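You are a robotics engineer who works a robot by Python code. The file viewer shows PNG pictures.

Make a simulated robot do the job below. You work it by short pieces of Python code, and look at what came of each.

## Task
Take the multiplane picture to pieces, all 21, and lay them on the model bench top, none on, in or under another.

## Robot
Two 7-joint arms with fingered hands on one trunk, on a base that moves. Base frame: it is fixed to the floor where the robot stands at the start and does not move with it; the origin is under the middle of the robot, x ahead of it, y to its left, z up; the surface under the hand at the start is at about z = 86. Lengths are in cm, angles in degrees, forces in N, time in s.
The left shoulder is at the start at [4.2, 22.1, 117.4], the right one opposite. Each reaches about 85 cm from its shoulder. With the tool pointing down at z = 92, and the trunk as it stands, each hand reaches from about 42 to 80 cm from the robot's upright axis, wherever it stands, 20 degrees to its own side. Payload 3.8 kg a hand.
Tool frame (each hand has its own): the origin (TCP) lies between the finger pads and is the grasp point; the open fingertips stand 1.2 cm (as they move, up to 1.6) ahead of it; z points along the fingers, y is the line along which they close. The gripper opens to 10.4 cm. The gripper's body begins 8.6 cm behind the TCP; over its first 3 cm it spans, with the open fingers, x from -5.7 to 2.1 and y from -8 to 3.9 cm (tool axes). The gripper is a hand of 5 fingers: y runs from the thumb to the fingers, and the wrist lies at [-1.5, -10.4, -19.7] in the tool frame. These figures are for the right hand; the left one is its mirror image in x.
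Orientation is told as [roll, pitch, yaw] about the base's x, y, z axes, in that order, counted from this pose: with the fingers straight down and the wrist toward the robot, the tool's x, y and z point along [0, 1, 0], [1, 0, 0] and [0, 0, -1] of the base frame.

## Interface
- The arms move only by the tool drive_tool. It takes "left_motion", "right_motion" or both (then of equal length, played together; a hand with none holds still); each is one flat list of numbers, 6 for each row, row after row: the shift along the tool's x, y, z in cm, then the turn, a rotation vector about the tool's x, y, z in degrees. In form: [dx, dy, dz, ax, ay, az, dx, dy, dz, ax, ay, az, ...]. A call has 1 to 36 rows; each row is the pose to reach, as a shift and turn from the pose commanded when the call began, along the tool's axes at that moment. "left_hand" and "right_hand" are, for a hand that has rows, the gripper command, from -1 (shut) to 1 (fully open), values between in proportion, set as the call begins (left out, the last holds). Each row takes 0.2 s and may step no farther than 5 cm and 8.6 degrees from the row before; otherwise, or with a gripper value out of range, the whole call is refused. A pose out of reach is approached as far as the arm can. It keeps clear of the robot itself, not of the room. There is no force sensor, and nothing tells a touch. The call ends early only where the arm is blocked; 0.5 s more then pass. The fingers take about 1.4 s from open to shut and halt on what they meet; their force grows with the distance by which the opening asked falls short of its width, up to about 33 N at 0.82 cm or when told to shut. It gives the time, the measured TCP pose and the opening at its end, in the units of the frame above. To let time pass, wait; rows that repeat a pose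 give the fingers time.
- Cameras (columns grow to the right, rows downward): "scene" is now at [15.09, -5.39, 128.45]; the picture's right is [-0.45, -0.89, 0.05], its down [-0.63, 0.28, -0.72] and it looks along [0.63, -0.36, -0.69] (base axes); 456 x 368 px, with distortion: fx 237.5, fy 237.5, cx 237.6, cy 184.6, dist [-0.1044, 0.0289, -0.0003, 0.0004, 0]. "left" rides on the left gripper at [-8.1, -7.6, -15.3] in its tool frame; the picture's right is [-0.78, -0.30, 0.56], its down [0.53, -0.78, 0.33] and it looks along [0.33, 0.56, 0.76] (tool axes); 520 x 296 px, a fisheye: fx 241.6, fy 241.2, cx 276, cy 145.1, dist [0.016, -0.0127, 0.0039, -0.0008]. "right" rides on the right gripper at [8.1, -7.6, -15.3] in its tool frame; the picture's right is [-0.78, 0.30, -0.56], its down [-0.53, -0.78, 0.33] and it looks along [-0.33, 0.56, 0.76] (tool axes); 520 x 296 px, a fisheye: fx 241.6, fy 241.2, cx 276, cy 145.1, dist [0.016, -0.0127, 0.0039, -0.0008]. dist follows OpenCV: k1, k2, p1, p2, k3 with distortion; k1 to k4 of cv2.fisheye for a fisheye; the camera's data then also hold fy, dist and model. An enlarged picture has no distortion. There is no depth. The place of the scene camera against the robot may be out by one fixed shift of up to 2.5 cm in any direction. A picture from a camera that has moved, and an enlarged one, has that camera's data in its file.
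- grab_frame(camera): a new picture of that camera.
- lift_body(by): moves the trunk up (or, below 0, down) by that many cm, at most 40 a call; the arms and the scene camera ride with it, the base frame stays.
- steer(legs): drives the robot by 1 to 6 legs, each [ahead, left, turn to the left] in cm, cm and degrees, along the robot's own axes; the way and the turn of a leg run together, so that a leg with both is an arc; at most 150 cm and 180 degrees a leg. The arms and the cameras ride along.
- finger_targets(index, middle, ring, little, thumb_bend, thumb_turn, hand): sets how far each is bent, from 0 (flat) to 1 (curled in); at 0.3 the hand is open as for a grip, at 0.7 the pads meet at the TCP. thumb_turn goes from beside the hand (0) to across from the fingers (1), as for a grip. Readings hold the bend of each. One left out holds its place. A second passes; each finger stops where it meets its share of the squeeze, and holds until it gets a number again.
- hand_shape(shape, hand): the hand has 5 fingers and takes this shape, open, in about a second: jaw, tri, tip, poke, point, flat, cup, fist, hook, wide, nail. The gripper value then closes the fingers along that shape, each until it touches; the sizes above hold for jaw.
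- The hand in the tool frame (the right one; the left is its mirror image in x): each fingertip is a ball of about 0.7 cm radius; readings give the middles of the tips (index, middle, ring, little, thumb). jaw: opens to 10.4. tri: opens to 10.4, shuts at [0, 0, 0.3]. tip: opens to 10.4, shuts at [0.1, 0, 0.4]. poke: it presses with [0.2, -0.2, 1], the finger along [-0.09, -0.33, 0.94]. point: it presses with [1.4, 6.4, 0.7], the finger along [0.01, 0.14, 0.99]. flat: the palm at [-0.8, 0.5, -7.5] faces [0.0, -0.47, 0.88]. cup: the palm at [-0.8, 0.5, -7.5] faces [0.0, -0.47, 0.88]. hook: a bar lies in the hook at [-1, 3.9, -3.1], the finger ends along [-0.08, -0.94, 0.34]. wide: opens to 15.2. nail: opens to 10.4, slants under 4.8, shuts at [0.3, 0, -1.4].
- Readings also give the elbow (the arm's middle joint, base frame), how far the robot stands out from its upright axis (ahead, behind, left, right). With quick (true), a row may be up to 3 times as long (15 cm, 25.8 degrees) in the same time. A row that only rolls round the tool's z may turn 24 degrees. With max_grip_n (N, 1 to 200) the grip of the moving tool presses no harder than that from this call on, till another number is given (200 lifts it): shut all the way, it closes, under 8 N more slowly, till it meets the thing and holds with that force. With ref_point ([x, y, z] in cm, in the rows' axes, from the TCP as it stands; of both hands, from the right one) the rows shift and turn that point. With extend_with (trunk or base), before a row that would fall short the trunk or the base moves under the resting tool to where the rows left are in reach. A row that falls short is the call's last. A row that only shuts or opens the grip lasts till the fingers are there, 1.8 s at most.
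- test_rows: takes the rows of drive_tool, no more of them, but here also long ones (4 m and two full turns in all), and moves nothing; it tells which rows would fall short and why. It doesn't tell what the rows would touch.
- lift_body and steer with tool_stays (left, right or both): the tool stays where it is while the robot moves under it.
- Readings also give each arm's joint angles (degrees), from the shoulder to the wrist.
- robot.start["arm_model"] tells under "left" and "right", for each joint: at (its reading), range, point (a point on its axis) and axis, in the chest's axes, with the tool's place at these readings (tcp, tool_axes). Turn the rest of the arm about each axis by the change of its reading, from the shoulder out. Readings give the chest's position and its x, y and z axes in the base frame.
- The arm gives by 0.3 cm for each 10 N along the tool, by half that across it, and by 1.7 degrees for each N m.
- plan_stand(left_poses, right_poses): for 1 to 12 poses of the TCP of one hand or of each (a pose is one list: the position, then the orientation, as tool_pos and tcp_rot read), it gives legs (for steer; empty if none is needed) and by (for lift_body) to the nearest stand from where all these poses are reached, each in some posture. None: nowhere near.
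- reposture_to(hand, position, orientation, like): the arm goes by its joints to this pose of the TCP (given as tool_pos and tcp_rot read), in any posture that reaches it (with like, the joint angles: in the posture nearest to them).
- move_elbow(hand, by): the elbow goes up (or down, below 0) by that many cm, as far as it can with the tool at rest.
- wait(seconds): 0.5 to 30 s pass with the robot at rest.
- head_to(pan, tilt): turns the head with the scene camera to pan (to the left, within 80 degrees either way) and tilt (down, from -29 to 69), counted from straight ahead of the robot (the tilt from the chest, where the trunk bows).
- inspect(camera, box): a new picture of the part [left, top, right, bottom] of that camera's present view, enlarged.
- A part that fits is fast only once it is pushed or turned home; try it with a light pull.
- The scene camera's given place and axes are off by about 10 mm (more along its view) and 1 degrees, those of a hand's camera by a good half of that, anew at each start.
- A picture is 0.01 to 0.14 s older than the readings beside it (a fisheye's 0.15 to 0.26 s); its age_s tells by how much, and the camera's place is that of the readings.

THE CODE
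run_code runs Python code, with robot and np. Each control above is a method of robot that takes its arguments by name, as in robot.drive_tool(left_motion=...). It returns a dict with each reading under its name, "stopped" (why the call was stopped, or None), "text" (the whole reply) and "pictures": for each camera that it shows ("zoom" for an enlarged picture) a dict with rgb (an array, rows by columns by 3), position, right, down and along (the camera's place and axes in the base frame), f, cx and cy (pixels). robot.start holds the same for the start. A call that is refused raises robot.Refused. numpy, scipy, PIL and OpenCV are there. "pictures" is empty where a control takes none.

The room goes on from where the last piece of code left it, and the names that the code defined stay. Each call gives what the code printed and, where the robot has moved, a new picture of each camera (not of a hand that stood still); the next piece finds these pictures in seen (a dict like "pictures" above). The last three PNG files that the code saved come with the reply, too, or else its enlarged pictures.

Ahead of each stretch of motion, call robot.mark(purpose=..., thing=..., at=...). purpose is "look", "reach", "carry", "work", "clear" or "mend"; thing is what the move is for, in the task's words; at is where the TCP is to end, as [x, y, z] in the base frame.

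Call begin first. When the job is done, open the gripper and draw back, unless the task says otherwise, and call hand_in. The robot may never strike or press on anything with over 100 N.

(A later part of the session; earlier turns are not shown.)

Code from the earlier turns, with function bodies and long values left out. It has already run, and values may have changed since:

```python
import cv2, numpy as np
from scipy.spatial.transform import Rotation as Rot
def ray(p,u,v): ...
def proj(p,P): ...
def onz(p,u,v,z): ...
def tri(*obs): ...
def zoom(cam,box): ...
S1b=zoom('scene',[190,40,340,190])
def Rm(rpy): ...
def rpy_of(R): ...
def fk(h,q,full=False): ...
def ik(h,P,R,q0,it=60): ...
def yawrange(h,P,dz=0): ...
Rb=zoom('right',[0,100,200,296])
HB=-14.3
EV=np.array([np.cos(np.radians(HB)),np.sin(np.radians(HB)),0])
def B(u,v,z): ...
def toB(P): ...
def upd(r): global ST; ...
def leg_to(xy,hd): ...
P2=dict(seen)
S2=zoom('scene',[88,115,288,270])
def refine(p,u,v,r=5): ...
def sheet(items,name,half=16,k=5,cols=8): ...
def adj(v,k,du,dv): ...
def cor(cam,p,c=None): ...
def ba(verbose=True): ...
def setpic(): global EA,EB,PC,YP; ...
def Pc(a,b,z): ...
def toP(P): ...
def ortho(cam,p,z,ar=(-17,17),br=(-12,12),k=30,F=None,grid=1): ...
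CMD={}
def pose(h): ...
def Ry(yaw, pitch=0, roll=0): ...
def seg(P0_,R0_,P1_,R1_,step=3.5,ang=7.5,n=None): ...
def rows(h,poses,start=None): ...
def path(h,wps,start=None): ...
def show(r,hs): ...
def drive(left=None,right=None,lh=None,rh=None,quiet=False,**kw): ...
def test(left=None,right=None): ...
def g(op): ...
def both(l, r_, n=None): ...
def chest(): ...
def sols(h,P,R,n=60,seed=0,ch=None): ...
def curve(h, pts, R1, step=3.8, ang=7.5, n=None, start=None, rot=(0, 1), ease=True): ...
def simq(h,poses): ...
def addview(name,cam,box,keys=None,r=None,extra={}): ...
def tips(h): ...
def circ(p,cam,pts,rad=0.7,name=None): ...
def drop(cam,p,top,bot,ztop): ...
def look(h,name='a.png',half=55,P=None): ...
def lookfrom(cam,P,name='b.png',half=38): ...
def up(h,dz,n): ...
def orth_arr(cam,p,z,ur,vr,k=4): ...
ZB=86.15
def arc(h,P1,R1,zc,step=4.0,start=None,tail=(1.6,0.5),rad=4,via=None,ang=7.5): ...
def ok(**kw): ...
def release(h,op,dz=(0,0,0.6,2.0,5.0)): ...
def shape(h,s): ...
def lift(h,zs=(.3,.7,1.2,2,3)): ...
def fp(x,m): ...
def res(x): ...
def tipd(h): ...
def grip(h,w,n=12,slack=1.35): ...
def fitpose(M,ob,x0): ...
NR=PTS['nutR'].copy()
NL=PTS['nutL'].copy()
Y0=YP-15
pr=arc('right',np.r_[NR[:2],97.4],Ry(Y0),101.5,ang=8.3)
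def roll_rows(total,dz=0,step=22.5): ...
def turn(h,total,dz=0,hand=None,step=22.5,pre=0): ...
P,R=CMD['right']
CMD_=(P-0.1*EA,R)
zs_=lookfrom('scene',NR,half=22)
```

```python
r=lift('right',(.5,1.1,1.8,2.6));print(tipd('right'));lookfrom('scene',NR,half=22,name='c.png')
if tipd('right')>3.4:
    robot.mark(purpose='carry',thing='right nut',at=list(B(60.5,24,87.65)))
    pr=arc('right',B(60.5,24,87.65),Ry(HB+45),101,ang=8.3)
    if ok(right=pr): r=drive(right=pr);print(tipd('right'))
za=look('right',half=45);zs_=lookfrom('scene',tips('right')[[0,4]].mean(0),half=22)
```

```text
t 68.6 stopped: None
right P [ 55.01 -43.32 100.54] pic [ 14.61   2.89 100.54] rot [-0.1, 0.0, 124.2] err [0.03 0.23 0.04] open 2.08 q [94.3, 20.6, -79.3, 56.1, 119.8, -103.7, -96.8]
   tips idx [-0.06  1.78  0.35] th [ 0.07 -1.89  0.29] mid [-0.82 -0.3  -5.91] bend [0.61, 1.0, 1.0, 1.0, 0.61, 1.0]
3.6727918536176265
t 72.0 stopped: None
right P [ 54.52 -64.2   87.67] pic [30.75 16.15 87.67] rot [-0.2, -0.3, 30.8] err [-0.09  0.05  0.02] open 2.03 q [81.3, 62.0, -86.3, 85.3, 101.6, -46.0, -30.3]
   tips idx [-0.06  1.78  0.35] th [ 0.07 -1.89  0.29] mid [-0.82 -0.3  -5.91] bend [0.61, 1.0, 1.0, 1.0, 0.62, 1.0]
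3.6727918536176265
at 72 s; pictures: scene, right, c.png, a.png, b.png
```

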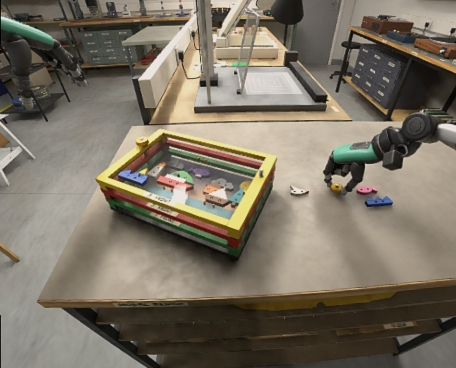

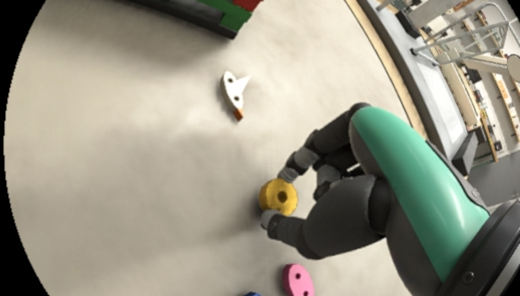

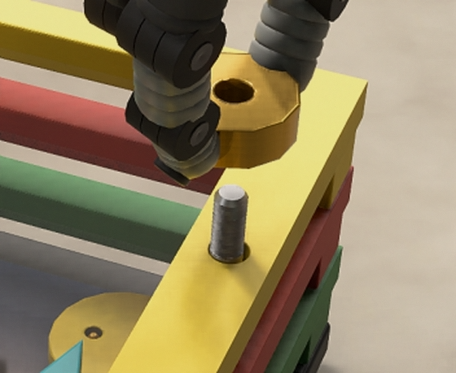

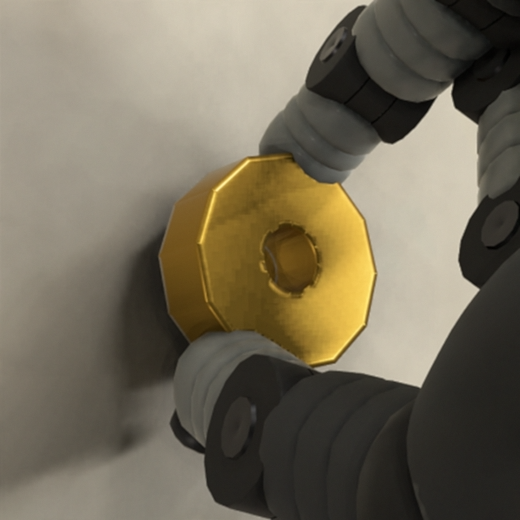

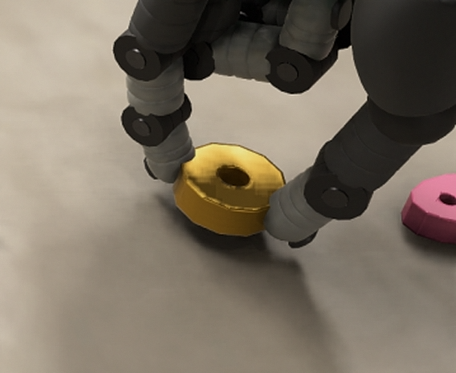

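```python
robot.mark(purpose='clear',thing='right nut',at=list(CMD['right'][0]+[0,0,12]))
P,R=CMD['right']
r=drive(right=[(P-[0,0,.08],R)]*3+[(P+[0,0,z_],R) for z_ in(.6,2.5,6,10,13)],rh=g(4.0),quiet=True)
robot.mark(purpose='reach',thing='left wave figure',at=list(Pc(-9.8,-6.95,95.0)))
shape('left','nail')
RW=Ry(YP,5)
pl=curve('left',[Pc(-10.05,-6.8,106),Pc(-10.05,-6.8,96.9)],RW,step=3.2)
if ok(left=pl):
    r=drive(left=pl,lh=g(2.6));T=tips('left');print(toP(T[0]),toP(T[4]))
    za=look('left',half=45);circ(za,'left',T[[0,4]],name='a.png');zs_=lookfrom('scene',T[[0,4]].mean(0),half=22)
```

```text
nail 10.32 [[-0.14, 5.82, 0.23], [0.9, -0.4, -4.48], [2.43, -0.7, -5.19], [3.73, -0.91, -5.78], [0.07, -5.94, 0.22]]
t 77.9 stopped: None
left P [ 63.72 -18.24  96.88] pic [-10.08  -6.87  96.88] rot [-0.1, 4.9, -40.7] err [-0.04  0.07 -0.02] open 2.41 q [77.3, 56.4, -66.5, 103.8, 71.3, -69.0, 19.3]
   tips idx [-0.3  1.7 -1.5] th [-0.18 -2.11 -1.56] mid [ 0.88 -0.37 -4.82] bend [0.72, 0.94, 0.95, 0.97, 0.5, 1.0]
[-9.78 -5.05 98.23] [-9.9  -8.84 98.61]
at 78 s; pictures: scene, right, left, a.png, b.png
```

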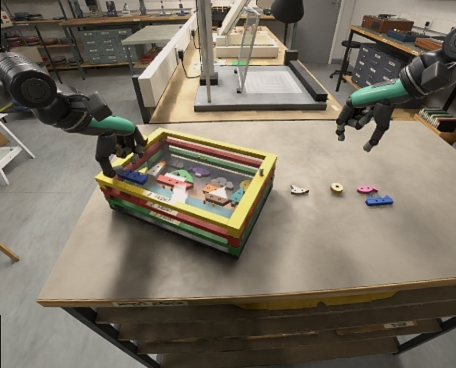

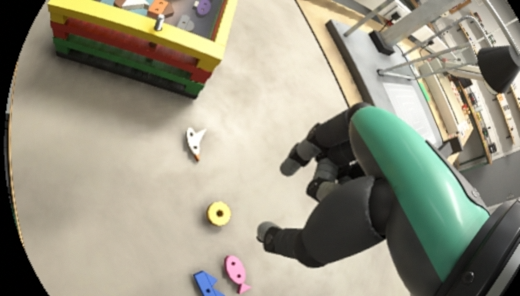

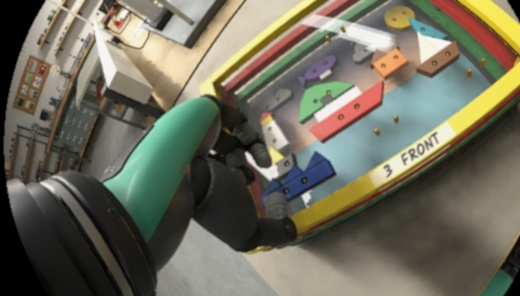

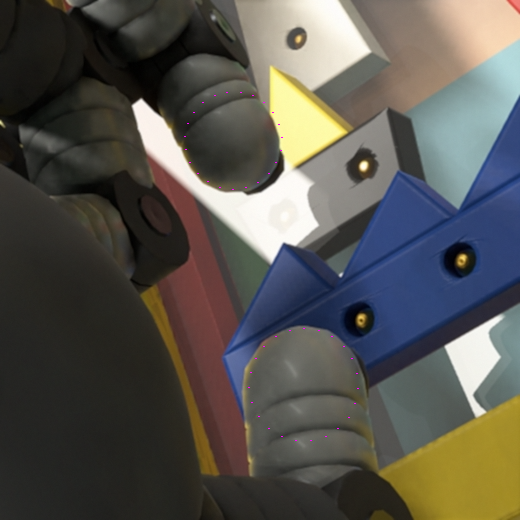

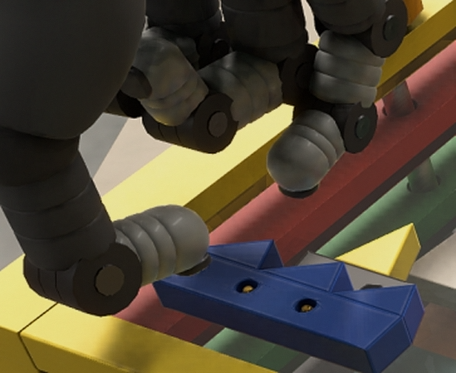

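```python
def onplane(q,u,v,P,n):
    o,d=ray(q,u,v);return o+d*((P-o)@n)/(d@n)
q=cor('scene',zs_)
for n,uv,a in[('th ball',(178,238),-9.9),('th knuckle',(112,278),-9.1),('th nail tip',(208,262),-9.5),('th nail back',(176,276),-9.5),('idx ball',(298,160),-9.78),('idx dip',(364,125),-9.1),('idx pip',(392,25),-9.0),('idx nail',(303,196),-9.6),('pin',(246,288),-9.88)]:
    print(n,toP(onplane(q,*uv,Pc(a,0,0),EA)))
zr=lookfrom('right',T[[0,4]].mean(0),name='c.png',half=22)
print(proj(cor('right',seen['right']),T[[0,4]]))
```

```text
th ball [-9.9  -8.79 98.43]
th knuckle [ -9.1  -11.17  99.3 ]
th nail tip [-9.5  -8.59 97.7 ]
th nail back [-9.5  -9.48 97.95]
idx ball [-9.78 -5.06 98.2 ]
idx dip [-9.1  -3.4  98.37]
idx pip [ -9.    -1.7  100.31]
idx nail [-9.6  -5.42 97.4 ]
pin [-9.88 -7.65 96.07]
[[175.24 -77.41]
 [157.65 -85.3 ]]
at 78 s; pictures: c.png
```

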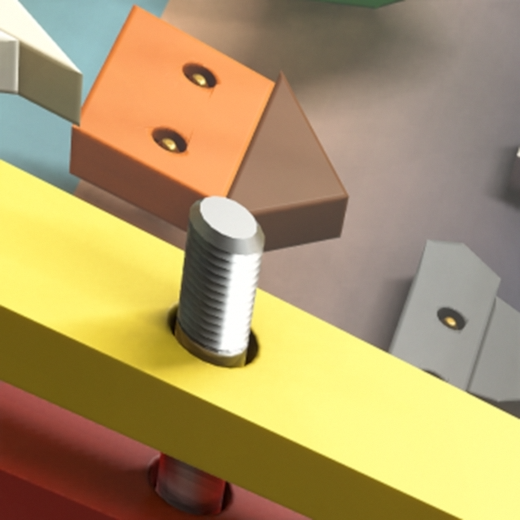

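```python
r=drive(left=[(Pc(-10.0,-6.95,z_),RW) for z_ in(95.9,95.2,94.8)])
r=grip('left',1.9,9,slack=1.25)
za=look('left',half=45);zs_=lookfrom('scene',tips('left')[[0,4]].mean(0),half=22)
```

```text
t 78.8 stopped: None
left P [ 63.51 -18.23  94.86] pic [-9.95 -7.04 94.86] rot [-0.1, 4.9, -40.7] err [-0.1   0.02  0.06] open 2.57 q [75.2, 56.6, -67.1, 103.9, 69.7, -66.9, 19.5]
   tips idx [-0.13  1.92 -1.39] th [-0.13 -2.08 -1.57] mid [ 0.87 -0.45 -4.73] bend [0.71, 0.93, 0.95, 0.96, 0.5, 1.0]
t 80.5 stopped: None
left P [ 63.38 -18.05  95.11] pic [-10.    -7.25  95.11] rot [-0.1, 4.9, -40.7] err [-0.23  0.2   0.31] open 1.04 q [75.2, 56.7, -67.1, 104.0, 69.8, -66.9, 19.4]
   tips idx [-0.33  1.07 -1.32] th [-0.19 -1.58 -1.55] mid [ 0.94 -0.45 -5.2 ] bend [0.74, 0.96, 0.98, 0.99, 0.5, 1.0]
   tips pic [-9.67 -6.07 96.33] [-9.81 -8.7  96.79] dist 2.66
at 81 s; pictures: scene, left, a.png, b.png
```

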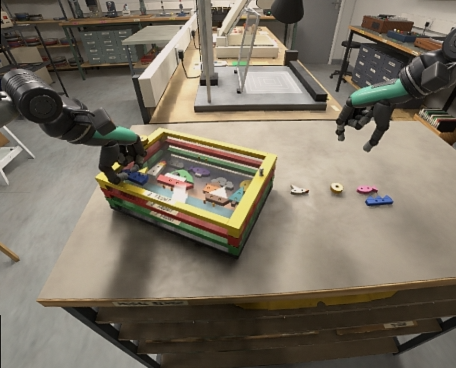

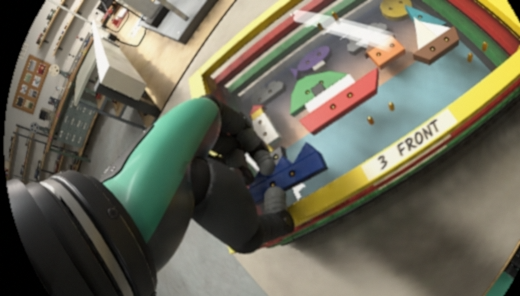

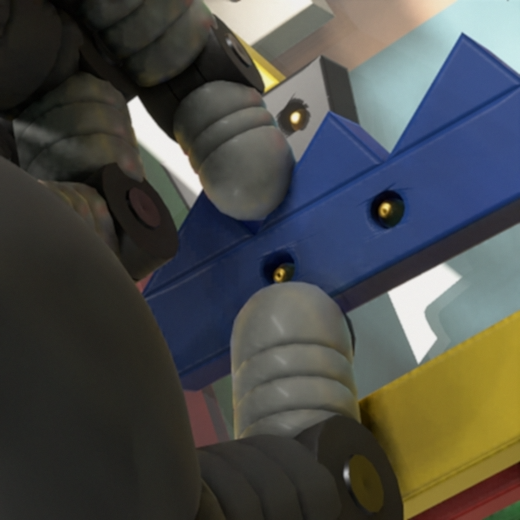

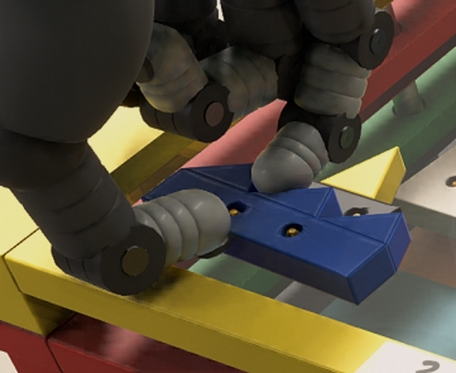

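```python
robot.mark(purpose='work',thing='left wave figure',at=list(CMD['left'][0]+[0,0,2.4]))
r=lift('left',(.35,.7,1.1,1.6,2.3));print(tipd('left'))
za=look('left',half=45);zs_=lookfrom('scene',tips('left')[[0,4]].mean(0),half=22)
```

```text
t 82.0 stopped: None
left P [ 63.58 -18.22  97.02] pic [-10.    -6.99  97.02] rot [-0.1, 4.9, -40.7] err [-0.03  0.03 -0.08] open 1.2 q [77.0, 56.4, -65.8, 104.0, 71.3, -69.5, 19.3]
   tips idx [-0.35  0.92 -1.3 ] th [-0.13 -1.71 -1.56] mid [ 0.94 -0.29 -5.64] bend [0.75, 1.0, 1.0, 1.0, 0.5, 1.0]
2.6519615381826336
at 82 s; pictures: scene, left, a.png, b.png
```

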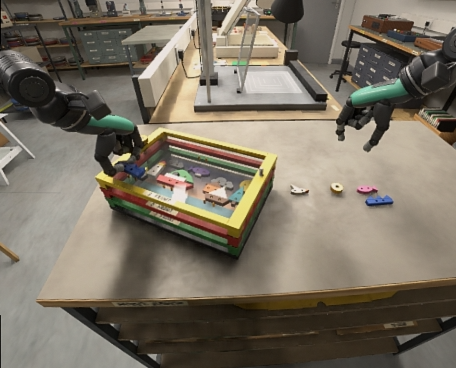

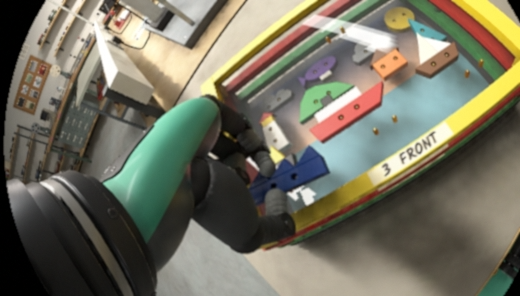

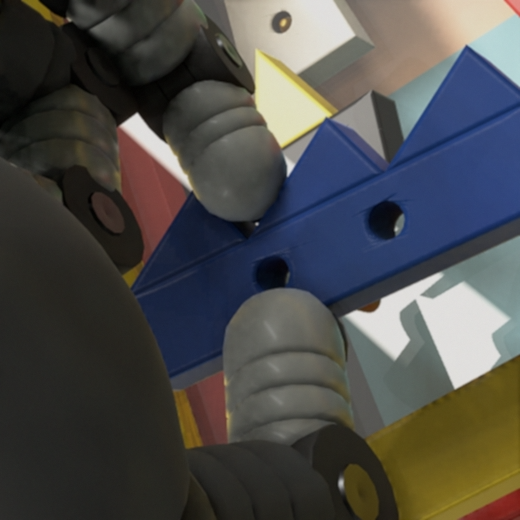

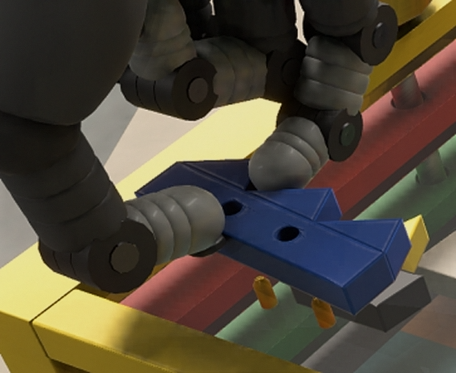

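```python
for a_,b_ in[(-12.5,-17.7),(-5,-17.7),(1,-17.7),(7,-17.5),(-10,-23.5),(-3.5,-23)]:
    print(toB(Pc(a_,b_,0)),'fall short' not in test(left=arc('left',Pc(a_,b_,85.9),Ry(YP),99)))
tg=Pc(-13.0,-17.7,85.9)
robot.mark(purpose='carry',thing='left wave figure',at=list(tg))
pl=arc('left',tg,Ry(YP,-2),98.5,step=3.2,rad=2.5)
print(np.array([toP(p) for p,_ in pl]))
if ok(left=pl): r=drive(left=pl);print(tipd('left'))
za=look('left',half=55);zs_=lookfrom('scene',tips('left')[[0,4]].mean(0),half=26)
```

```text
[ 6.67 12.84  0.  ] True
[13.39  9.5   0.  ] True
[18.76  6.83  0.  ] True
[24.22  4.34  0.  ] True
[6.33 6.54 0.  ] True
[12.37  4.09  0.  ] False
[[-10.65  -9.28  98.5 ]
 [-11.49 -12.3   98.5 ]
 [-12.33 -15.32  98.5 ]
 [-12.97 -17.6   96.89]
 [-13.   -17.7   93.77]
 [-13.   -17.7   90.63]
 [-13.   -17.7   87.5 ]
 [-13.   -17.7   86.4 ]
 [-13.   -17.7   85.9 ]]
t 84.2 stopped: None
left P [57.38 -9.03 85.9 ] pic [-12.92 -17.69  85.9 ] rot [0.0, -2.2, -40.8] err [-0.04 -0.07  0.  ] open 1.22 q [56.5, 81.7, -69.3, 120.2, 62.9, -38.8, 19.9]
   tips idx [-0.35  0.92 -1.3 ] th [-0.13 -1.71 -1.56] mid [ 0.83 -0.31 -5.6 ] bend [0.75, 0.99, 1.0, 1.0, 0.5, 1.0]
2.6519615381826336
at 84 s; pictures: scene, left, a.png, b.png
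```

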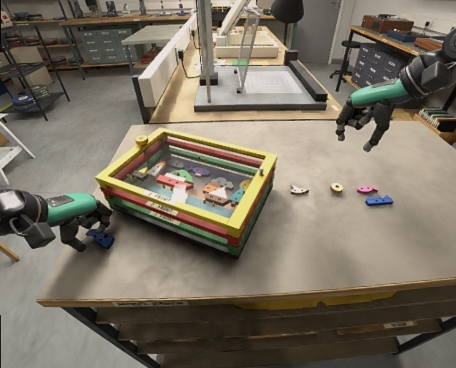

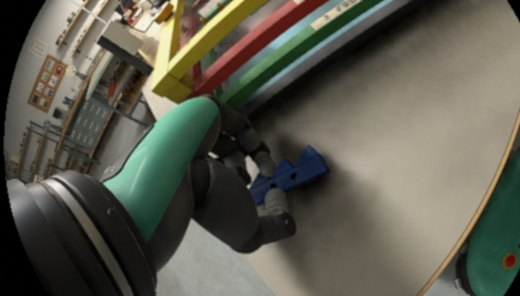

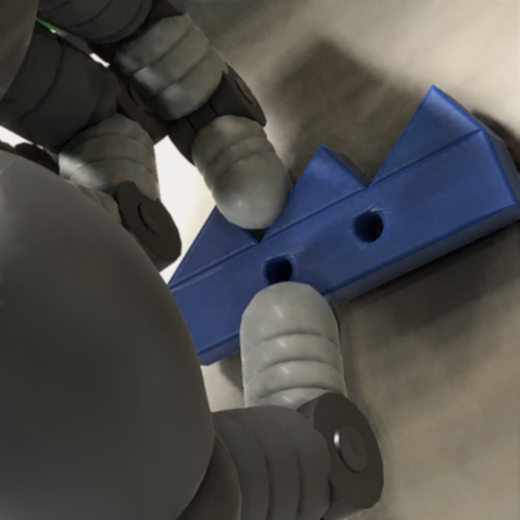

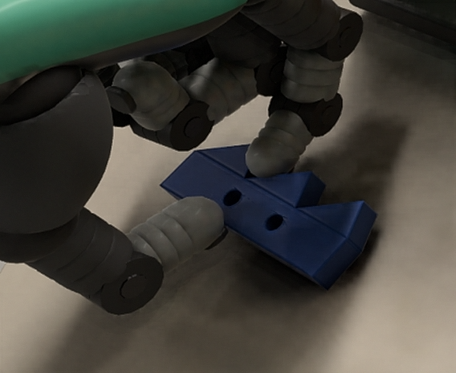

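```python
robot.mark(purpose='clear',thing='left wave figure',at=list(CMD['left'][0]+[0,0,3]))
P,R=CMD['left'];r=drive(left=[(P-[0,0,.2],R)],quiet=True)
r=release('left',3.6,dz=(0,0,0,0.5,2.0))
for y0 in(YP-75,YP-45,YP-15):
    pl=arc('left',np.r_[NL[:2],95.9],Ry(y0),100,ang=8.3)
    tr=[(pl[-1][0],Ry(y0+y)) for y in range(15,181,15)]
    q=simq('left',pl+tr);print(y0,len(pl),test(left=pl)[:100]);print(q[len(pl)-1:].round(0))
```

```text
-115.73718828331019 14 left hand would fall short: row 12, 13, 14 (row 12: the arm is stretched; short by 2.9 cm and 7.0 de
[[  94.    8.  -62.    3.   98.  -98. -104.    3.]
 [  92.   12.  -61.   11.   99.  -89.  -89.    0.]
 [  94.    8.  -61.    3.   98.  -85.  -80.    2.]
 [  94.    8.  -61.    3.   95.  -80.  -66.    3.]
 [  95.    7.  -63.    3.   91.  -75.  -51.    5.]
 [  95.    5.  -65.    3.   85.  -72.  -34.    6.]
 [  96.    2.  -68.    3.   77.  -70.  -14.    7.]
 [  96.   -1.  -72.    3.   68.  -71.    7.    8.]
 [  96.   -4.  -76.    3.   60.  -74.   28.    8.]
 [  96.   -7.  -79.    3.   53.  -78.   48.    7.]
 [  95.   -9.  -81.    3.   48.  -84.   64.    5.]
 [  95.  -11.  -82.    3.   45.  -89.   79.    4.]
 [  94.  -11.  -82.    3.   44.  -95.   92.    2.]]
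-85.73718828331019 11 every row is in reach
left fingertips at the last pose, as now bent (base frame): [[74.3, -23.6, 97.
[[  83.   28.  -61.   44.   97.  -78.  -61.    0.]
 [  81.   35.  -62.   58.   92.  -69.  -40.    0.]
 [  80.   39.  -65.   68.   84.  -63.  -18.    0.]
 [  81.   42.  -69.   76.   73.  -60.    5.    0.]
 [  82.   42.  -72.   80.   62.  -63.   28.    0.]
 [  83.   40.  -74.   82.   53.  -70.   47.    0.]
 [  84.   36.  -75.   81.   46.  -78.   63.    0.]
 [  85.   32.  -76.   77.   43.  -87.   76.    0.]
 [  86.   26.  -76.   70.   41.  -95.   88.    0.]
 [  87.   19.  -75.   61.   40. -102.   98.    0.]
 [  88.   12.  -75.   48.   39. -107.  106.    0.]
 [  91.   -1.  -74.   24.   39. -107.  111.    0.]
 [  92.    0.  -74.   24.   43. -114.  124.    2.]]
-55.737188283310196 11 every row is in reach
left fingertips at the last pose, as now bent (base frame): [[75.6, -23.3, 97.
[[  78.   38.  -62.   68.   81.  -64.  -18.    0.]
 [  79.   41.  -65.   76.   71.  -62.    5.    0.]
 [  79.   41.  -68.   80.   60.  -65.   27.    0.]
 [  80.   39.  -70.   82.   50.  -71.   46.    0.]
 [  81.   36.  -71.   81.   44.  -80.   61.    0.]
 [  82.   31.  -72.   77.   40.  -88.   75.    0.]
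 [  83.   25.  -72.   70.   37.  -96.   86.    0.]
 [  85.   19.  -71.   61.   36. -103.   96.    0.]
 [  86.   11.  -71.   48.   35. -108.  105.    0.]
 [  90.   -1.  -70.   24.   34. -108.  111.    0.]
 [  91.   -0.  -70.   24.   38. -114.  123.    2.]
 [  92.    1.  -73.   24.   46. -114.  137.    3.]
 [  94.    3.  -77.   24.   57. -114.  152.    5.]]
at 87 s; pictures: scene, left
```

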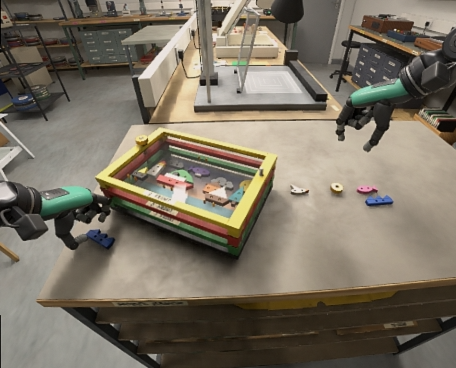

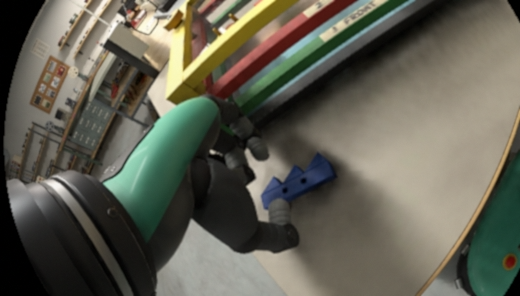

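```python
Y0=YP-45;R_=Ry(Y0)
def tcp_for(h,P,R,off=None):
    # TCP that puts the middle of the two tips at P
    off=np.array([0.22 if h=='right' else -0.2,-0.08,-1.47]) if off is None else np.array(off)
    return np.array(P,float)-R@off
tg=tcp_for('left',np.r_[NL[:2],97.45],R_)
robot.mark(purpose='reach',thing='left nut',at=list(tg))
pl=arc('left',tg,R_,100,ang=8.3)
if ok(left=pl):
    r=drive(left=pl,lh=g(4.2));T=tips('left');print(toP(T[0]),toP(T[4]))
    za=look('left',half=45);zs_=lookfrom('scene',NL,half=22)
```

```text
t 89.8 stopped: None
left P [ 74.42 -21.14  95.94] pic [-14.86   3.13  95.94] rot [-0.3, -0.1, -85.7] err [-0.15 -0.07 -0.04] open 4.19 q [84.7, 27.3, -62.1, 42.7, 98.6, -78.5, -61.2]
   tips idx [-0.1   2.85 -1.37] th [-0.1  -2.94 -1.48] mid [ 0.97 -0.29 -4.64] bend [0.63, 0.93, 0.95, 0.96, 0.42, 1.0]
[-12.78   5.08  97.32] [-16.88   0.98  97.42]
at 90 s; pictures: scene, left, a.png, b.png
```

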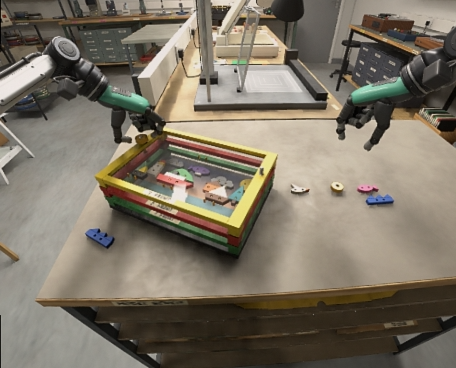

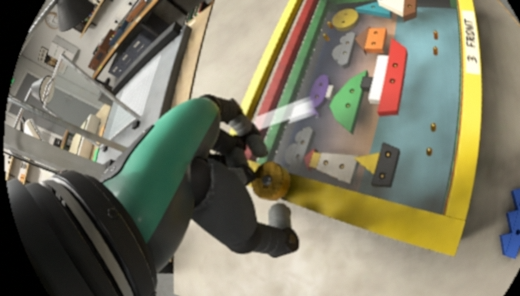

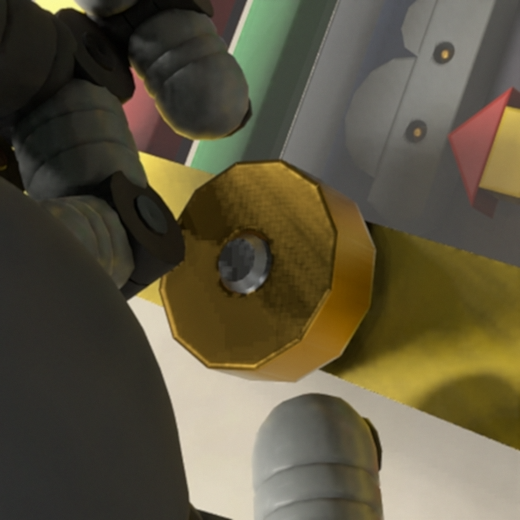

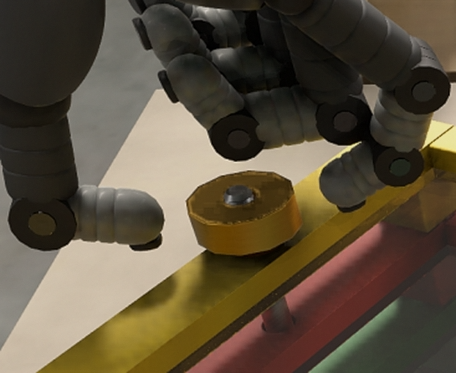

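```python
robot.mark(purpose='work',thing='left nut',at=list(CMD['left'][0]+[0,0,.5]))
r=grip('left',2.9,14)
P,R=CMD['left'];ax=np.r_[NL[:2],P[2]]
a=dict(left_motion=roll_rows(126,0.1,18)+[0,0,-.3,0,0,-126,0,0,-.5,0,0,-126])
print(robot.test_rows(**a)['text'][:200])
off=R.T@(ax-P);print(off)
r=upd(robot.drive_tool(**a,ref_point=[float(off[0]),float(off[1]),0.]))
Rz=Rot.from_euler('z',126,degrees=True).as_matrix();CMD['left']=(ax+Rz@(P-ax)+[0,0,.5],Rz@R);show(r,['left']);print(tipd('left'))
za=look('left',half=45);zs_=lookfrom('scene',NL,half=22)
```

```text
t 91.8 stopped: None
left P [ 74.52 -21.2   95.9 ] pic [-14.88   3.24  95.9 ] rot [-0.3, -0.1, -85.6] err [-0.05 -0.13 -0.08] open 2.29 q [84.8, 27.2, -62.1, 42.7, 98.5, -78.5, -61.1]
   tips idx [-0.2   1.93 -1.31] th [-0.16 -2.23 -1.39] mid [ 0.87 -0.27 -5.65] bend [0.71, 0.99, 1.0, 1.0, 0.5, 1.0]
   tips pic [-13.39   4.47  97.21] [-16.35   1.55  97.29] dist 4.16
every row is in reach
left fingertips at the last pose, as now bent (base frame): [[76.1, -20.1, 97.9], [73.7, -20.7, 102.2], [72.4, -19.7, 102.9], [71.7, -18.9, 103.4], [73.0, -22.7, 98.0]]
[-0.2  -0.08  0.  ]
t 94.1 stopped: None
left P [ 74.46 -21.    96.46] pic [-14.99   3.07  96.46] rot [-0.1, -0.2, 40.5] err [ 0.16 -0.2  -0.02] open 2.22 q [87.7, 24.0, -77.4, 67.7, 41.7, -98.3, 92.6]
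   tips idx [-0.2   1.93 -1.31] th [-0.33 -2.17 -1.38] mid [ 0.92 -0.2  -5.83] bend [0.71, 1.0, 1.0, 1.0, 0.5, 1.0]
4.102657675214933
at 94 s; pictures: scene, left, a.png, b.png
```

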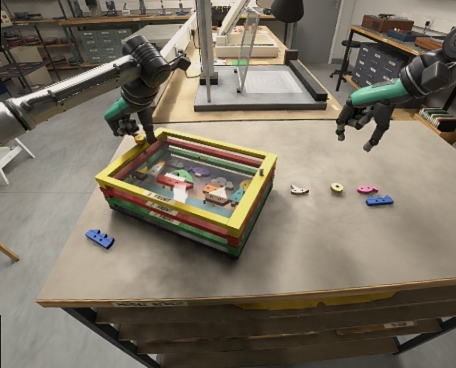

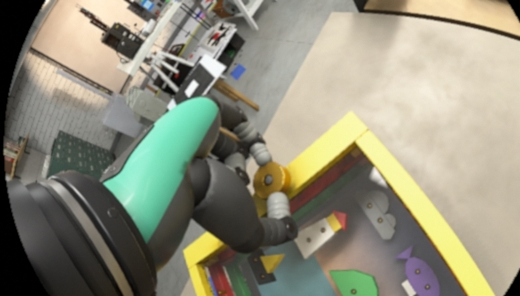

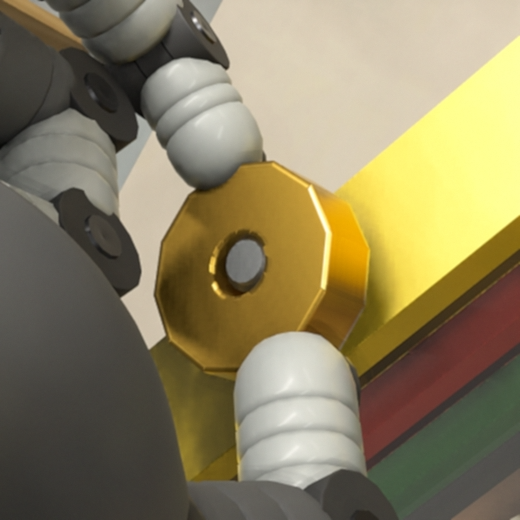

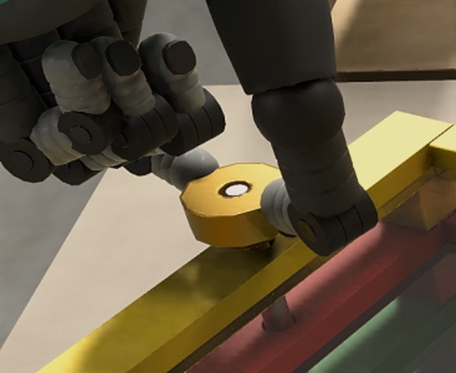

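```python
r=lift('left',(.5,1.1,1.8,2.5));print(tipd('left'))
tg=Pc(-4.3,-18.2,85.98)
if tipd('left')>3.8:
    robot.mark(purpose='carry',thing='left nut',at=list(tg))
    P,R=CMD['left']
    pl=path('left',[(Pc(-4.3,-16.5,99),Ry(YP),dict(ang=8.3))])
    pl+=arc('left',tg,Ry(YP),99,start=pl[-1],rad=1.7,step=3.5)
    if ok(left=pl): r=drive(left=pl);print(tipd('left'))
za=look('left',half=55);zs_=lookfrom('scene',tips('left')[[0,4]].mean(0),half=26)
```

```text
t 95.3 stopped: None
left P [ 74.33 -20.97  98.95] pic [-14.93   2.95  98.95] rot [0.0, 0.0, 40.2] err [ 0.03 -0.17 -0.03] open 2.28 q [89.7, 23.9, -76.0, 67.8, 42.5, -100.5, 90.9]
   tips idx [-0.2   1.93 -1.31] th [-0.11 -2.07 -1.39] mid [ 0.84 -0.23 -5.95] bend [0.71, 1.0, 1.0, 1.0, 0.5, 1.0]
4.001812089541437
t 99.0 stopped: None
left P [ 51.26 -15.23  86.11] pic [ -4.23 -18.28  86.11] rot [-0.3, 0.0, -40.7] err [-0.11 -0.    0.13] open 2.29 q [63.8, 76.7, -78.4, 131.5, 48.0, -48.7, 39.9]
   tips idx [-0.32  1.81 -1.26] th [-0.22 -2.05 -1.37] mid [ 0.84 -0.23 -5.95] bend [0.72, 1.0, 1.0, 1.0, 0.5, 1.0]
3.8628616335561388
at 99 s; pictures: scene, left, a.png, b.png
```

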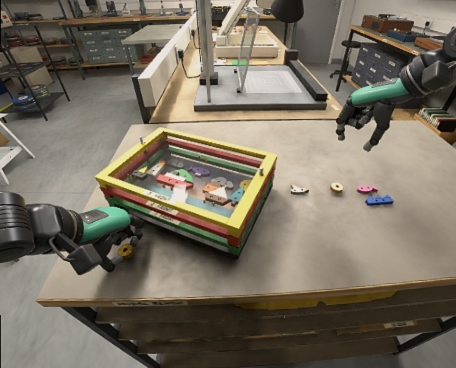

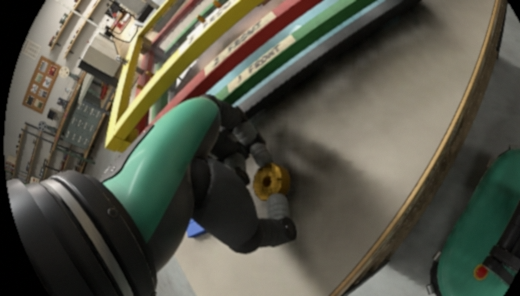

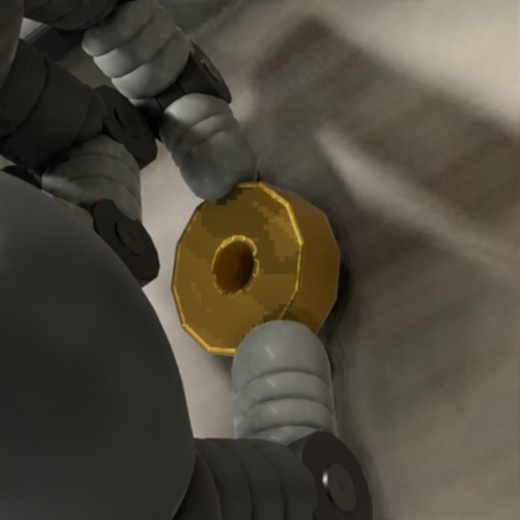

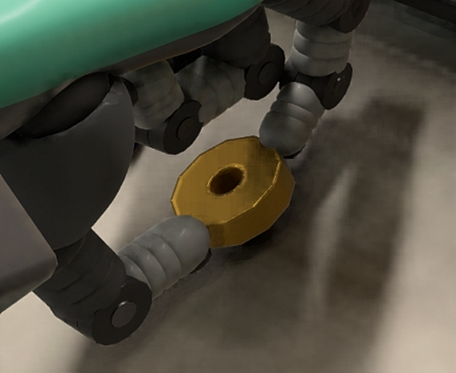

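```python
robot.mark(purpose='clear',thing='left nut',at=list(CMD['left'][0]+[0,0,5]))
P,R=CMD['left'];r=drive(left=[(P+[0,0,z_],R) for z_ in(.05,.05,.05,.05,.6,2.2,5)],lh=g(3.9),quiet=True)
def Rbar(h,fy,tilt,lean):
    # frame facing yaw fy; fingers tilted forward by tilt, hand leaning outward by lean
    s=1 if h=='right' else -1
    return Rot.from_euler('z',fy,degrees=True).as_matrix()@Rot.from_euler('y',-tilt,degrees=True).as_matrix()@Ry(90*s,-lean)
print(Rbar('right',0,30,15)@[-1.5,-10.4,-19.7],Rbar('left',0,30,15)@[1.5,-10.4,-19.7])
def barpose(h,C,fy,z,tilt,lean,b=0):
    s=1 if h=='right' else -1;eb=np.array([np.cos(np.radians(fy)),np.sin(np.radians(fy)),0]);ea=np.array([eb[1],-eb[0],0]);R=Rbar(h,fy,tilt,lean)
    return tcp_for(h,np.r_[C[:2],z]+s*14.85*ea+b*eb,R),R
c0,A0=chest()
def feas(h,P,R,shift=np.zeros(3),q0=None):
    q0=q0 or {'left':[70,45,-60,60,100,-70,-60],'right':[70,45,-60,80,90,-60,-20]}[h]
    q,e=ik(h,A0.T@(P-c0-shift),A0.T@R,q0,150);return (round(float(e),1),q.round(0).tolist())
for tilt in(25,32,40):
  for lean in(0,12):
    print('tilt',tilt,'lean',lean)
    for z_ in(90,100):
        print('  pick',z_,[feas(h,*barpose(h,PC,YP,z_,tilt,lean)) for h in('left','right')])
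    for v in(36.5,39.5):
        print('  far',v,feas('right',*barpose('right',B(33,v,0),HB,88.6,tilt,lean),shift=2*EV))
    print('  near',feas('right',*barpose('right',B(33,13,0),HB,88.6,tilt,lean)))
```

```text
[ -6.87 -15.14  14.9 ] [-6.87 15.14 14.9 ]
tilt 25 lean 0
  pick 90 [(0.0, [73.0, 32.0, -57.0, 48.0, 105.0, -82.0, -118.0]), (0.0, [67.0, 47.0, -74.0, 117.0, 43.0, -56.0, 2.0])]
  pick 100 [(0.0, [81.0, 34.0, -56.0, 52.0, 106.0, -89.0, -109.0]), (0.0, [78.0, 48.0, -70.0, 120.0, 57.0, -66.0, 0.0])]
  far 36.5 (0.0, [72.0, 28.0, -59.0, 53.0, 94.0, -59.0, -89.0])
  far 39.5 (0.0, [77.0, 18.0, -58.0, 33.0, 96.0, -62.0, -99.0])
  near (0.0, [54.0, 66.0, -62.0, 117.0, 83.0, -45.0, -56.0])
tilt 25 lean 12
  pick 90 [(0.2, [82.0, 17.0, -56.0, 11.0, 110.0, -96.0, -137.0]), (0.0, [58.0, 53.0, -69.0, 118.0, 44.0, -41.0, -5.0])]
  pick 100 [(0.0, [85.0, 26.0, -54.0, 31.0, 112.0, -98.0, -121.0]), (0.0, [70.0, 54.0, -65.0, 123.0, 57.0, -51.0, -5.0])]
  far 36.5 (0.0, [70.0, 25.0, -52.0, 42.0, 105.0, -65.0, -104.0])
  far 39.5 (0.6, [82.0, 8.0, -50.0, 5.0, 106.0, -70.0, -121.0])
  near (0.0, [46.0, 67.0, -55.0, 112.0, 105.0, -42.0, -79.0])
tilt 32 lean 0
  pick 90 [(0.0, [69.0, 36.0, -55.0, 55.0, 107.0, -76.0, -121.0]), (0.0, [65.0, 47.0, -76.0, 120.0, 33.0, -58.0, 4.0])]
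  pick 100 [(0.0, [77.0, 38.0, -53.0, 60.0, 107.0, -83.0, -112.0]), (0.0, [77.0, 48.0, -71.0, 123.0, 48.0, -67.0, 2.0])]
  far 36.5 (0.0, [68.0, 32.0, -59.0, 61.0, 92.0, -52.0, -89.0])
  far 39.5 (0.0, [72.0, 25.0, -58.0, 47.0, 94.0, -54.0, -97.0])
  near (0.0, [53.0, 69.0, -64.0, 121.0, 76.0, -38.0, -55.0])
tilt 32 lean 12
  pick 90 [(0.0, [74.0, 26.0, -52.0, 31.0, 113.0, -90.0, -135.0]), (0.0, [56.0, 53.0, -69.0, 121.0, 32.0, -42.0, -1.0])]
  pick 100 [(0.0, [80.0, 31.0, -51.0, 42.0, 114.0, -93.0, -122.0]), (0.0, [69.0, 55.0, -66.0, 126.0, 48.0, -51.0, -3.0])]
  far 36.5 (0.0, [66.0, 29.0, -51.0, 51.0, 105.0, -59.0, -107.0])
  far 39.5 (0.0, [73.0, 19.0, -50.0, 31.0, 106.0, -63.0, -116.0])
  near (0.0, [44.0, 69.0, -55.0, 115.0, 104.0, -34.0, -84.0])
tilt 40 lean 0
  pick 90 [(0.0, [64.0, 40.0, -51.0, 62.0, 110.0, -70.0, -126.0]), (0.0, [63.0, 47.0, -77.0, 122.0, 21.0, -60.0, 7.0])]
  pick 100 [(0.0, [72.0, 43.0, -50.0, 67.0, 110.0, -76.0, -116.0]), (0.0, [77.0, 48.0, -73.0, 127.0, 37.0, -68.0, 4.0])]
  far 36.5 (0.0, [65.0, 36.0, -59.0, 69.0, 90.0, -44.0, -90.0])
  far 39.5 (0.0, [68.0, 29.0, -58.0, 57.0, 93.0, -46.0, -98.0])
  near (0.0, [51.0, 72.0, -65.0, 125.0, 65.0, -29.0, -50.0])
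tilt 40 lean 12
  pick 90 [(0.0, [68.0, 31.0, -49.0, 41.0, 116.0, -85.0, -138.0]), (0.0, [53.0, 53.0, -70.0, 123.0, 20.0, -43.0, 2.0])]
  pick 100 [(0.0, [74.0, 36.0, -48.0, 50.0, 117.0, -88.0, -126.0]), (0.0, [68.0, 55.0, -68.0, 129.0, 36.0, -52.0, -1.0])]
  far 36.5 (0.0, [61.0, 32.0, -50.0, 59.0, 106.0, -52.0, -111.0])
  far 39.5 (0.0, [67.0, 25.0, -49.0, 44.0, 107.0, -56.0, -118.0])
  near (0.0, [42.0, 72.0, -57.0, 118.0, 103.0, -26.0, -90.0])
at 102 s; pictures: scene, left
```

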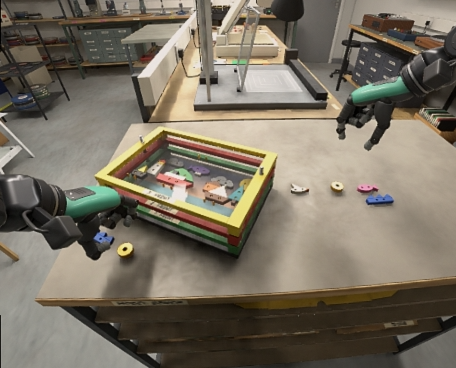

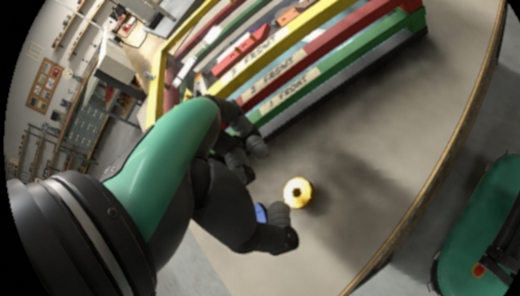

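```python
for n,p,cam,uv in[('FR',Rb,'right',(329,391)),('BL',Rb,'right',(238,169)),('FL',Rb,'right',(112.5,203.5)),('BR',S1b,'scene',(172,86)),('Redge',S1b,'scene',(345,161)),('back',S2,'scene',(106,34)),('back2',P2['scene'],'scene',(420,121)),('FR2',P2['right'],'right',(331,284))]:
    if p is S1b:p['hd']=0
    print(n,toB(onz(cor(cam,p),*uv,ZB)))
TILT,LEAN=36,8
print(feas('right',*barpose('right',B(33,42,0),HB,88.7,TILT,LEAN),shift=2.5*EV))
def fit_len(h,P,R,zc,n=None,**kw):
    best=arc(h,P,R,zc,**kw)
    return best
def sync(pl,pr):
    # stretch the shorter path over the rows of the longer one
    def rs(p,start,n):
        P=[start]+p;out=[]
        for x in np.arange(1,n+1)/n*len(p):
            i=min(int(x),len(p)-1);f=x-i;a,b=P[i],P[i+1]
            out.append((a[0]+(b[0]-a[0])*f,a[1]@Rot.from_rotvec(Rot.from_matrix(a[1].T@b[1]).as_rotvec()*f).as_matrix()))
        return out
    n=max(len(pl),len(pr));return rs(pl,CMD['left'],n),rs(pr,CMD['right'],n)
robot.mark(purpose='reach',thing='yellow frame 3',at=list(barpose('right',PC,YP,95.9,TILT,LEAN)[0]))
shape('right','nail')
tl=barpose('left',PC,YP,98.3,TILT,LEAN);tr=barpose('right',PC,YP,98.3,TILT,LEAN)
pl=path('left',[(CMD['left'][0]+[0,0,4],None)]);pl+=arc('left',*tl,101.5,tail=None,ang=8.3,start=pl[-1],rad=3)
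pr=arc('right',*tr,102,tail=None,ang=8.3,rad=3)
pl,pr=sync(pl,pr)
print(np.array([toP(p) for p,_ in pl]));print(simq('left',pl)[-1],simq('right',pr)[-1])
if ok(left=pl,right=pr):
    r=drive(left=pl,right=pr,lh=g(3.7),rh=g(3.7))
    for h in('left','right'):T=tips(h);print(h,toP(T[0]),toP(T[4]))
    look('left',half=55,name='a.png');look('right',half=55,name='b.png')
```

```text
FR [110.1   -0.12  86.15]
BL [ 0.22 61.58 86.15]
FL [ 0.39 -0.61 86.15]
BR [106.74  60.08  86.15]
Redge [109.81  16.8   86.15]
back [-0.2  61.39 86.15]
back2 [110.2   61.18  86.15]
FR2 [110.81  -0.88  86.15]
(0.0, [74.0, 17.0, -51.0, 28.0, 104.0, -58.0, -118.0])
nail 9.11 [[0.11, 5.77, 0.25], [-0.77, -0.41, -4.75], [-2.45, -0.67, -5.49], [-3.55, -0.76, -6.25], [-0.05, -5.78, 0.15]]
[[ -4.3  -18.2   92.98]
 [ -4.3  -18.2   94.98]
 [ -4.31 -18.18  98.96]
 [ -5.01 -16.87 101.24]
 [ -5.92 -15.17 101.5 ]
 [ -6.85 -13.43 101.5 ]
 [ -7.78 -11.69 101.5 ]
 [ -8.7   -9.96 101.5 ]
 [ -9.63  -8.22 101.5 ]
 [-10.56  -6.49 101.5 ]
 [-11.49  -4.75 101.5 ]
 [-12.42  -3.01 101.5 ]
 [-13.34  -1.28 101.48]
 [-14.22   0.36 100.73]
 [-14.57   1.01  97.25]]
[  79.53   38.95  -62.77   52.72  123.26  -81.31 -124.01    0.01] [ 89.38  54.76 -90.5  126.72  39.25 -48.44  11.29   0.  ]
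t 106.1 stopped: None
left P [ 72.55 -20.1   97.34] pic [-14.43   1.03  97.34] rot [36.6, -6.6, -135.8] err [-0.07 -0.12  0.09] open 3.66 q [78.1, 38.1, -60.1, 52.1, 121.5, -82.1, -124.3]
   tips idx [-0.2   2.52 -1.36] th [-0.14 -2.68 -1.53] mid [ 0.99 -0.36 -4.69] bend [0.66, 0.93, 0.95, 0.96, 0.45, 1.0]
right P [ 53.52 -41.89  97.34] pic [14.5   0.83 97.34] rot [-36.3, -6.4, 54.0] err [-0.1   0.18  0.08] open 3.74 q [88.3, 54.7, -89.9, 126.7, 38.8, -48.5, 11.1]
   tips idx [ 0.2  2.5 -1.4] th [ 0.06 -2.73 -1.52] mid [-0.97 -0.47 -4.67] bend [0.67, 0.93, 0.95, 0.96, 0.45, 1.0]
left [-12.13  -0.15  98.6 ] [-17.3    0.26  98.17]
right [12.22 -0.35 98.62] [17.41  0.12 98.22]
at 106 s; pictures: scene, right, left, a.png, b.png
```

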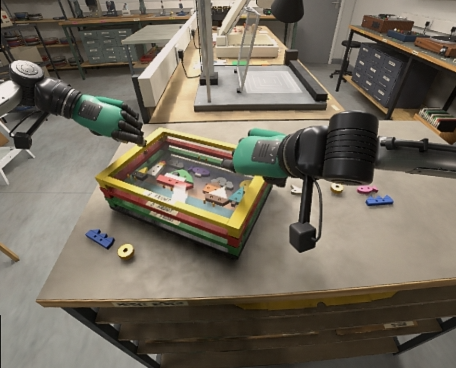

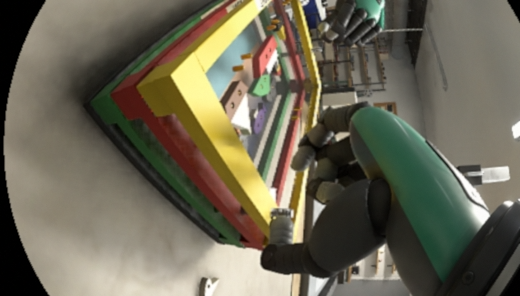

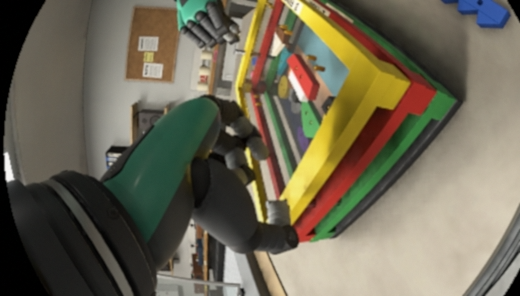

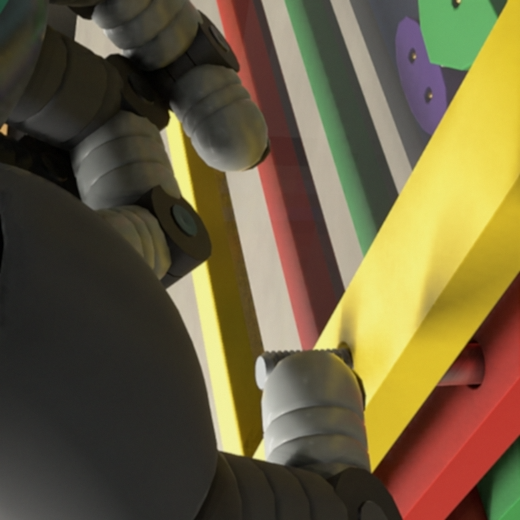

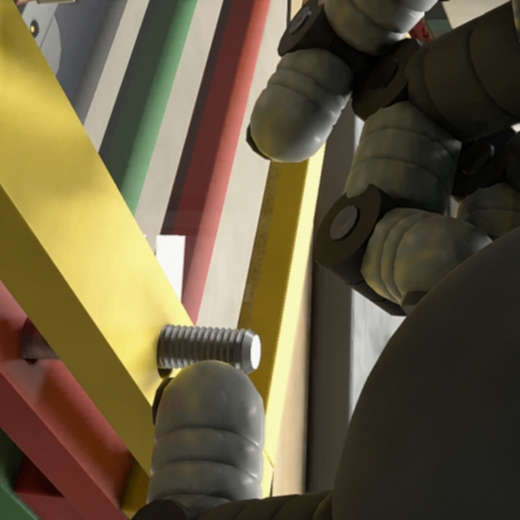

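```python
zl=look('left',half=55,name='a.png');zr=look('right',half=55,name='b.png')
print(proj(cor('left',zl),NL),(262,370),proj(cor('right',zr),NR),(255,350))
def Rbar(h,fy,tilt,lean):
    s=1 if h=='right' else -1
    return Rot.from_euler('z',fy,degrees=True).as_matrix()@Rot.from_euler('x',s*lean,degrees=True).as_matrix()@Rot.from_euler('y',-tilt,degrees=True).as_matrix()@Ry(90*s)
print(Rbar('right',0,36,8)@[-1.5,-10.4,-19.7],Rbar('right',0,36,8)@[0,1,0])
def fposes(C,fy,z,b=-0.2,tilt=None,lean=None):
    return [barpose(h,C,fy,z,tilt or TILT,LEAN if lean is None else lean,b) for h in('left','right')]
def fdrive(states,**kw):
    ps=[fposes(*s) for s in states];pl=[p[0] for p in ps];pr=[p[1] for p in ps]
    if ok(left=pl,right=pr): return drive(left=pl,right=pr,**kw)
e=np.array([proj(cor('left',zl),NL)[0]-(262,370),proj(cor('right',zr),NR)[0]-(255,350)])
if np.abs(e).max()<16:
    r=fdrive([(PC,YP,z_) for z_ in(97.4,96.5,95.95)])
    for h in('left','right'):T=tips(h);print(h,toP(T[0]),toP(T[4]))
    zl=look('left',half=55,name='a.png');zr=look('right',half=55,name='b.png')
```

```text
[[260.58 354.23]] (262, 370) [[257.76 345.08]] (255, 350)
[-10.37 -12.64  15.21] [0.   0.99 0.14]
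t 107.1 stopped: None
left P [ 72.45 -19.84  94.96] pic [-14.56   0.79  94.96] rot [36.0, -8.1, -130.6] err [-0.07 -0.02  0.06] open 3.66 q [73.8, 40.4, -59.2, 56.5, 121.3, -76.2, -121.1]
   tips idx [-0.2   2.52 -1.36] th [-0.14 -2.68 -1.53] mid [ 0.99 -0.36 -4.69] bend [0.66, 0.93, 0.95, 0.96, 0.45, 1.0]
right P [ 53.44 -41.92  94.92] pic [14.57  0.79 94.92] rot [-36.2, -8.1, 49.7] err [-0.01  0.07  0.01] open 3.74 q [83.3, 53.4, -89.9, 126.8, 28.9, -51.0, 19.2]
   tips idx [ 0.2  2.5 -1.4] th [ 0.06 -2.73 -1.52] mid [-0.97 -0.47 -4.67] bend [0.67, 0.93, 0.95, 0.96, 0.45, 1.0]
left [-12.2   -0.17  96.29] [-17.38  -0.23  95.73]
right [12.25 -0.21 96.27] [17.45 -0.13 95.71]
at 107 s; pictures: scene, right, left, a.png, b.png
```

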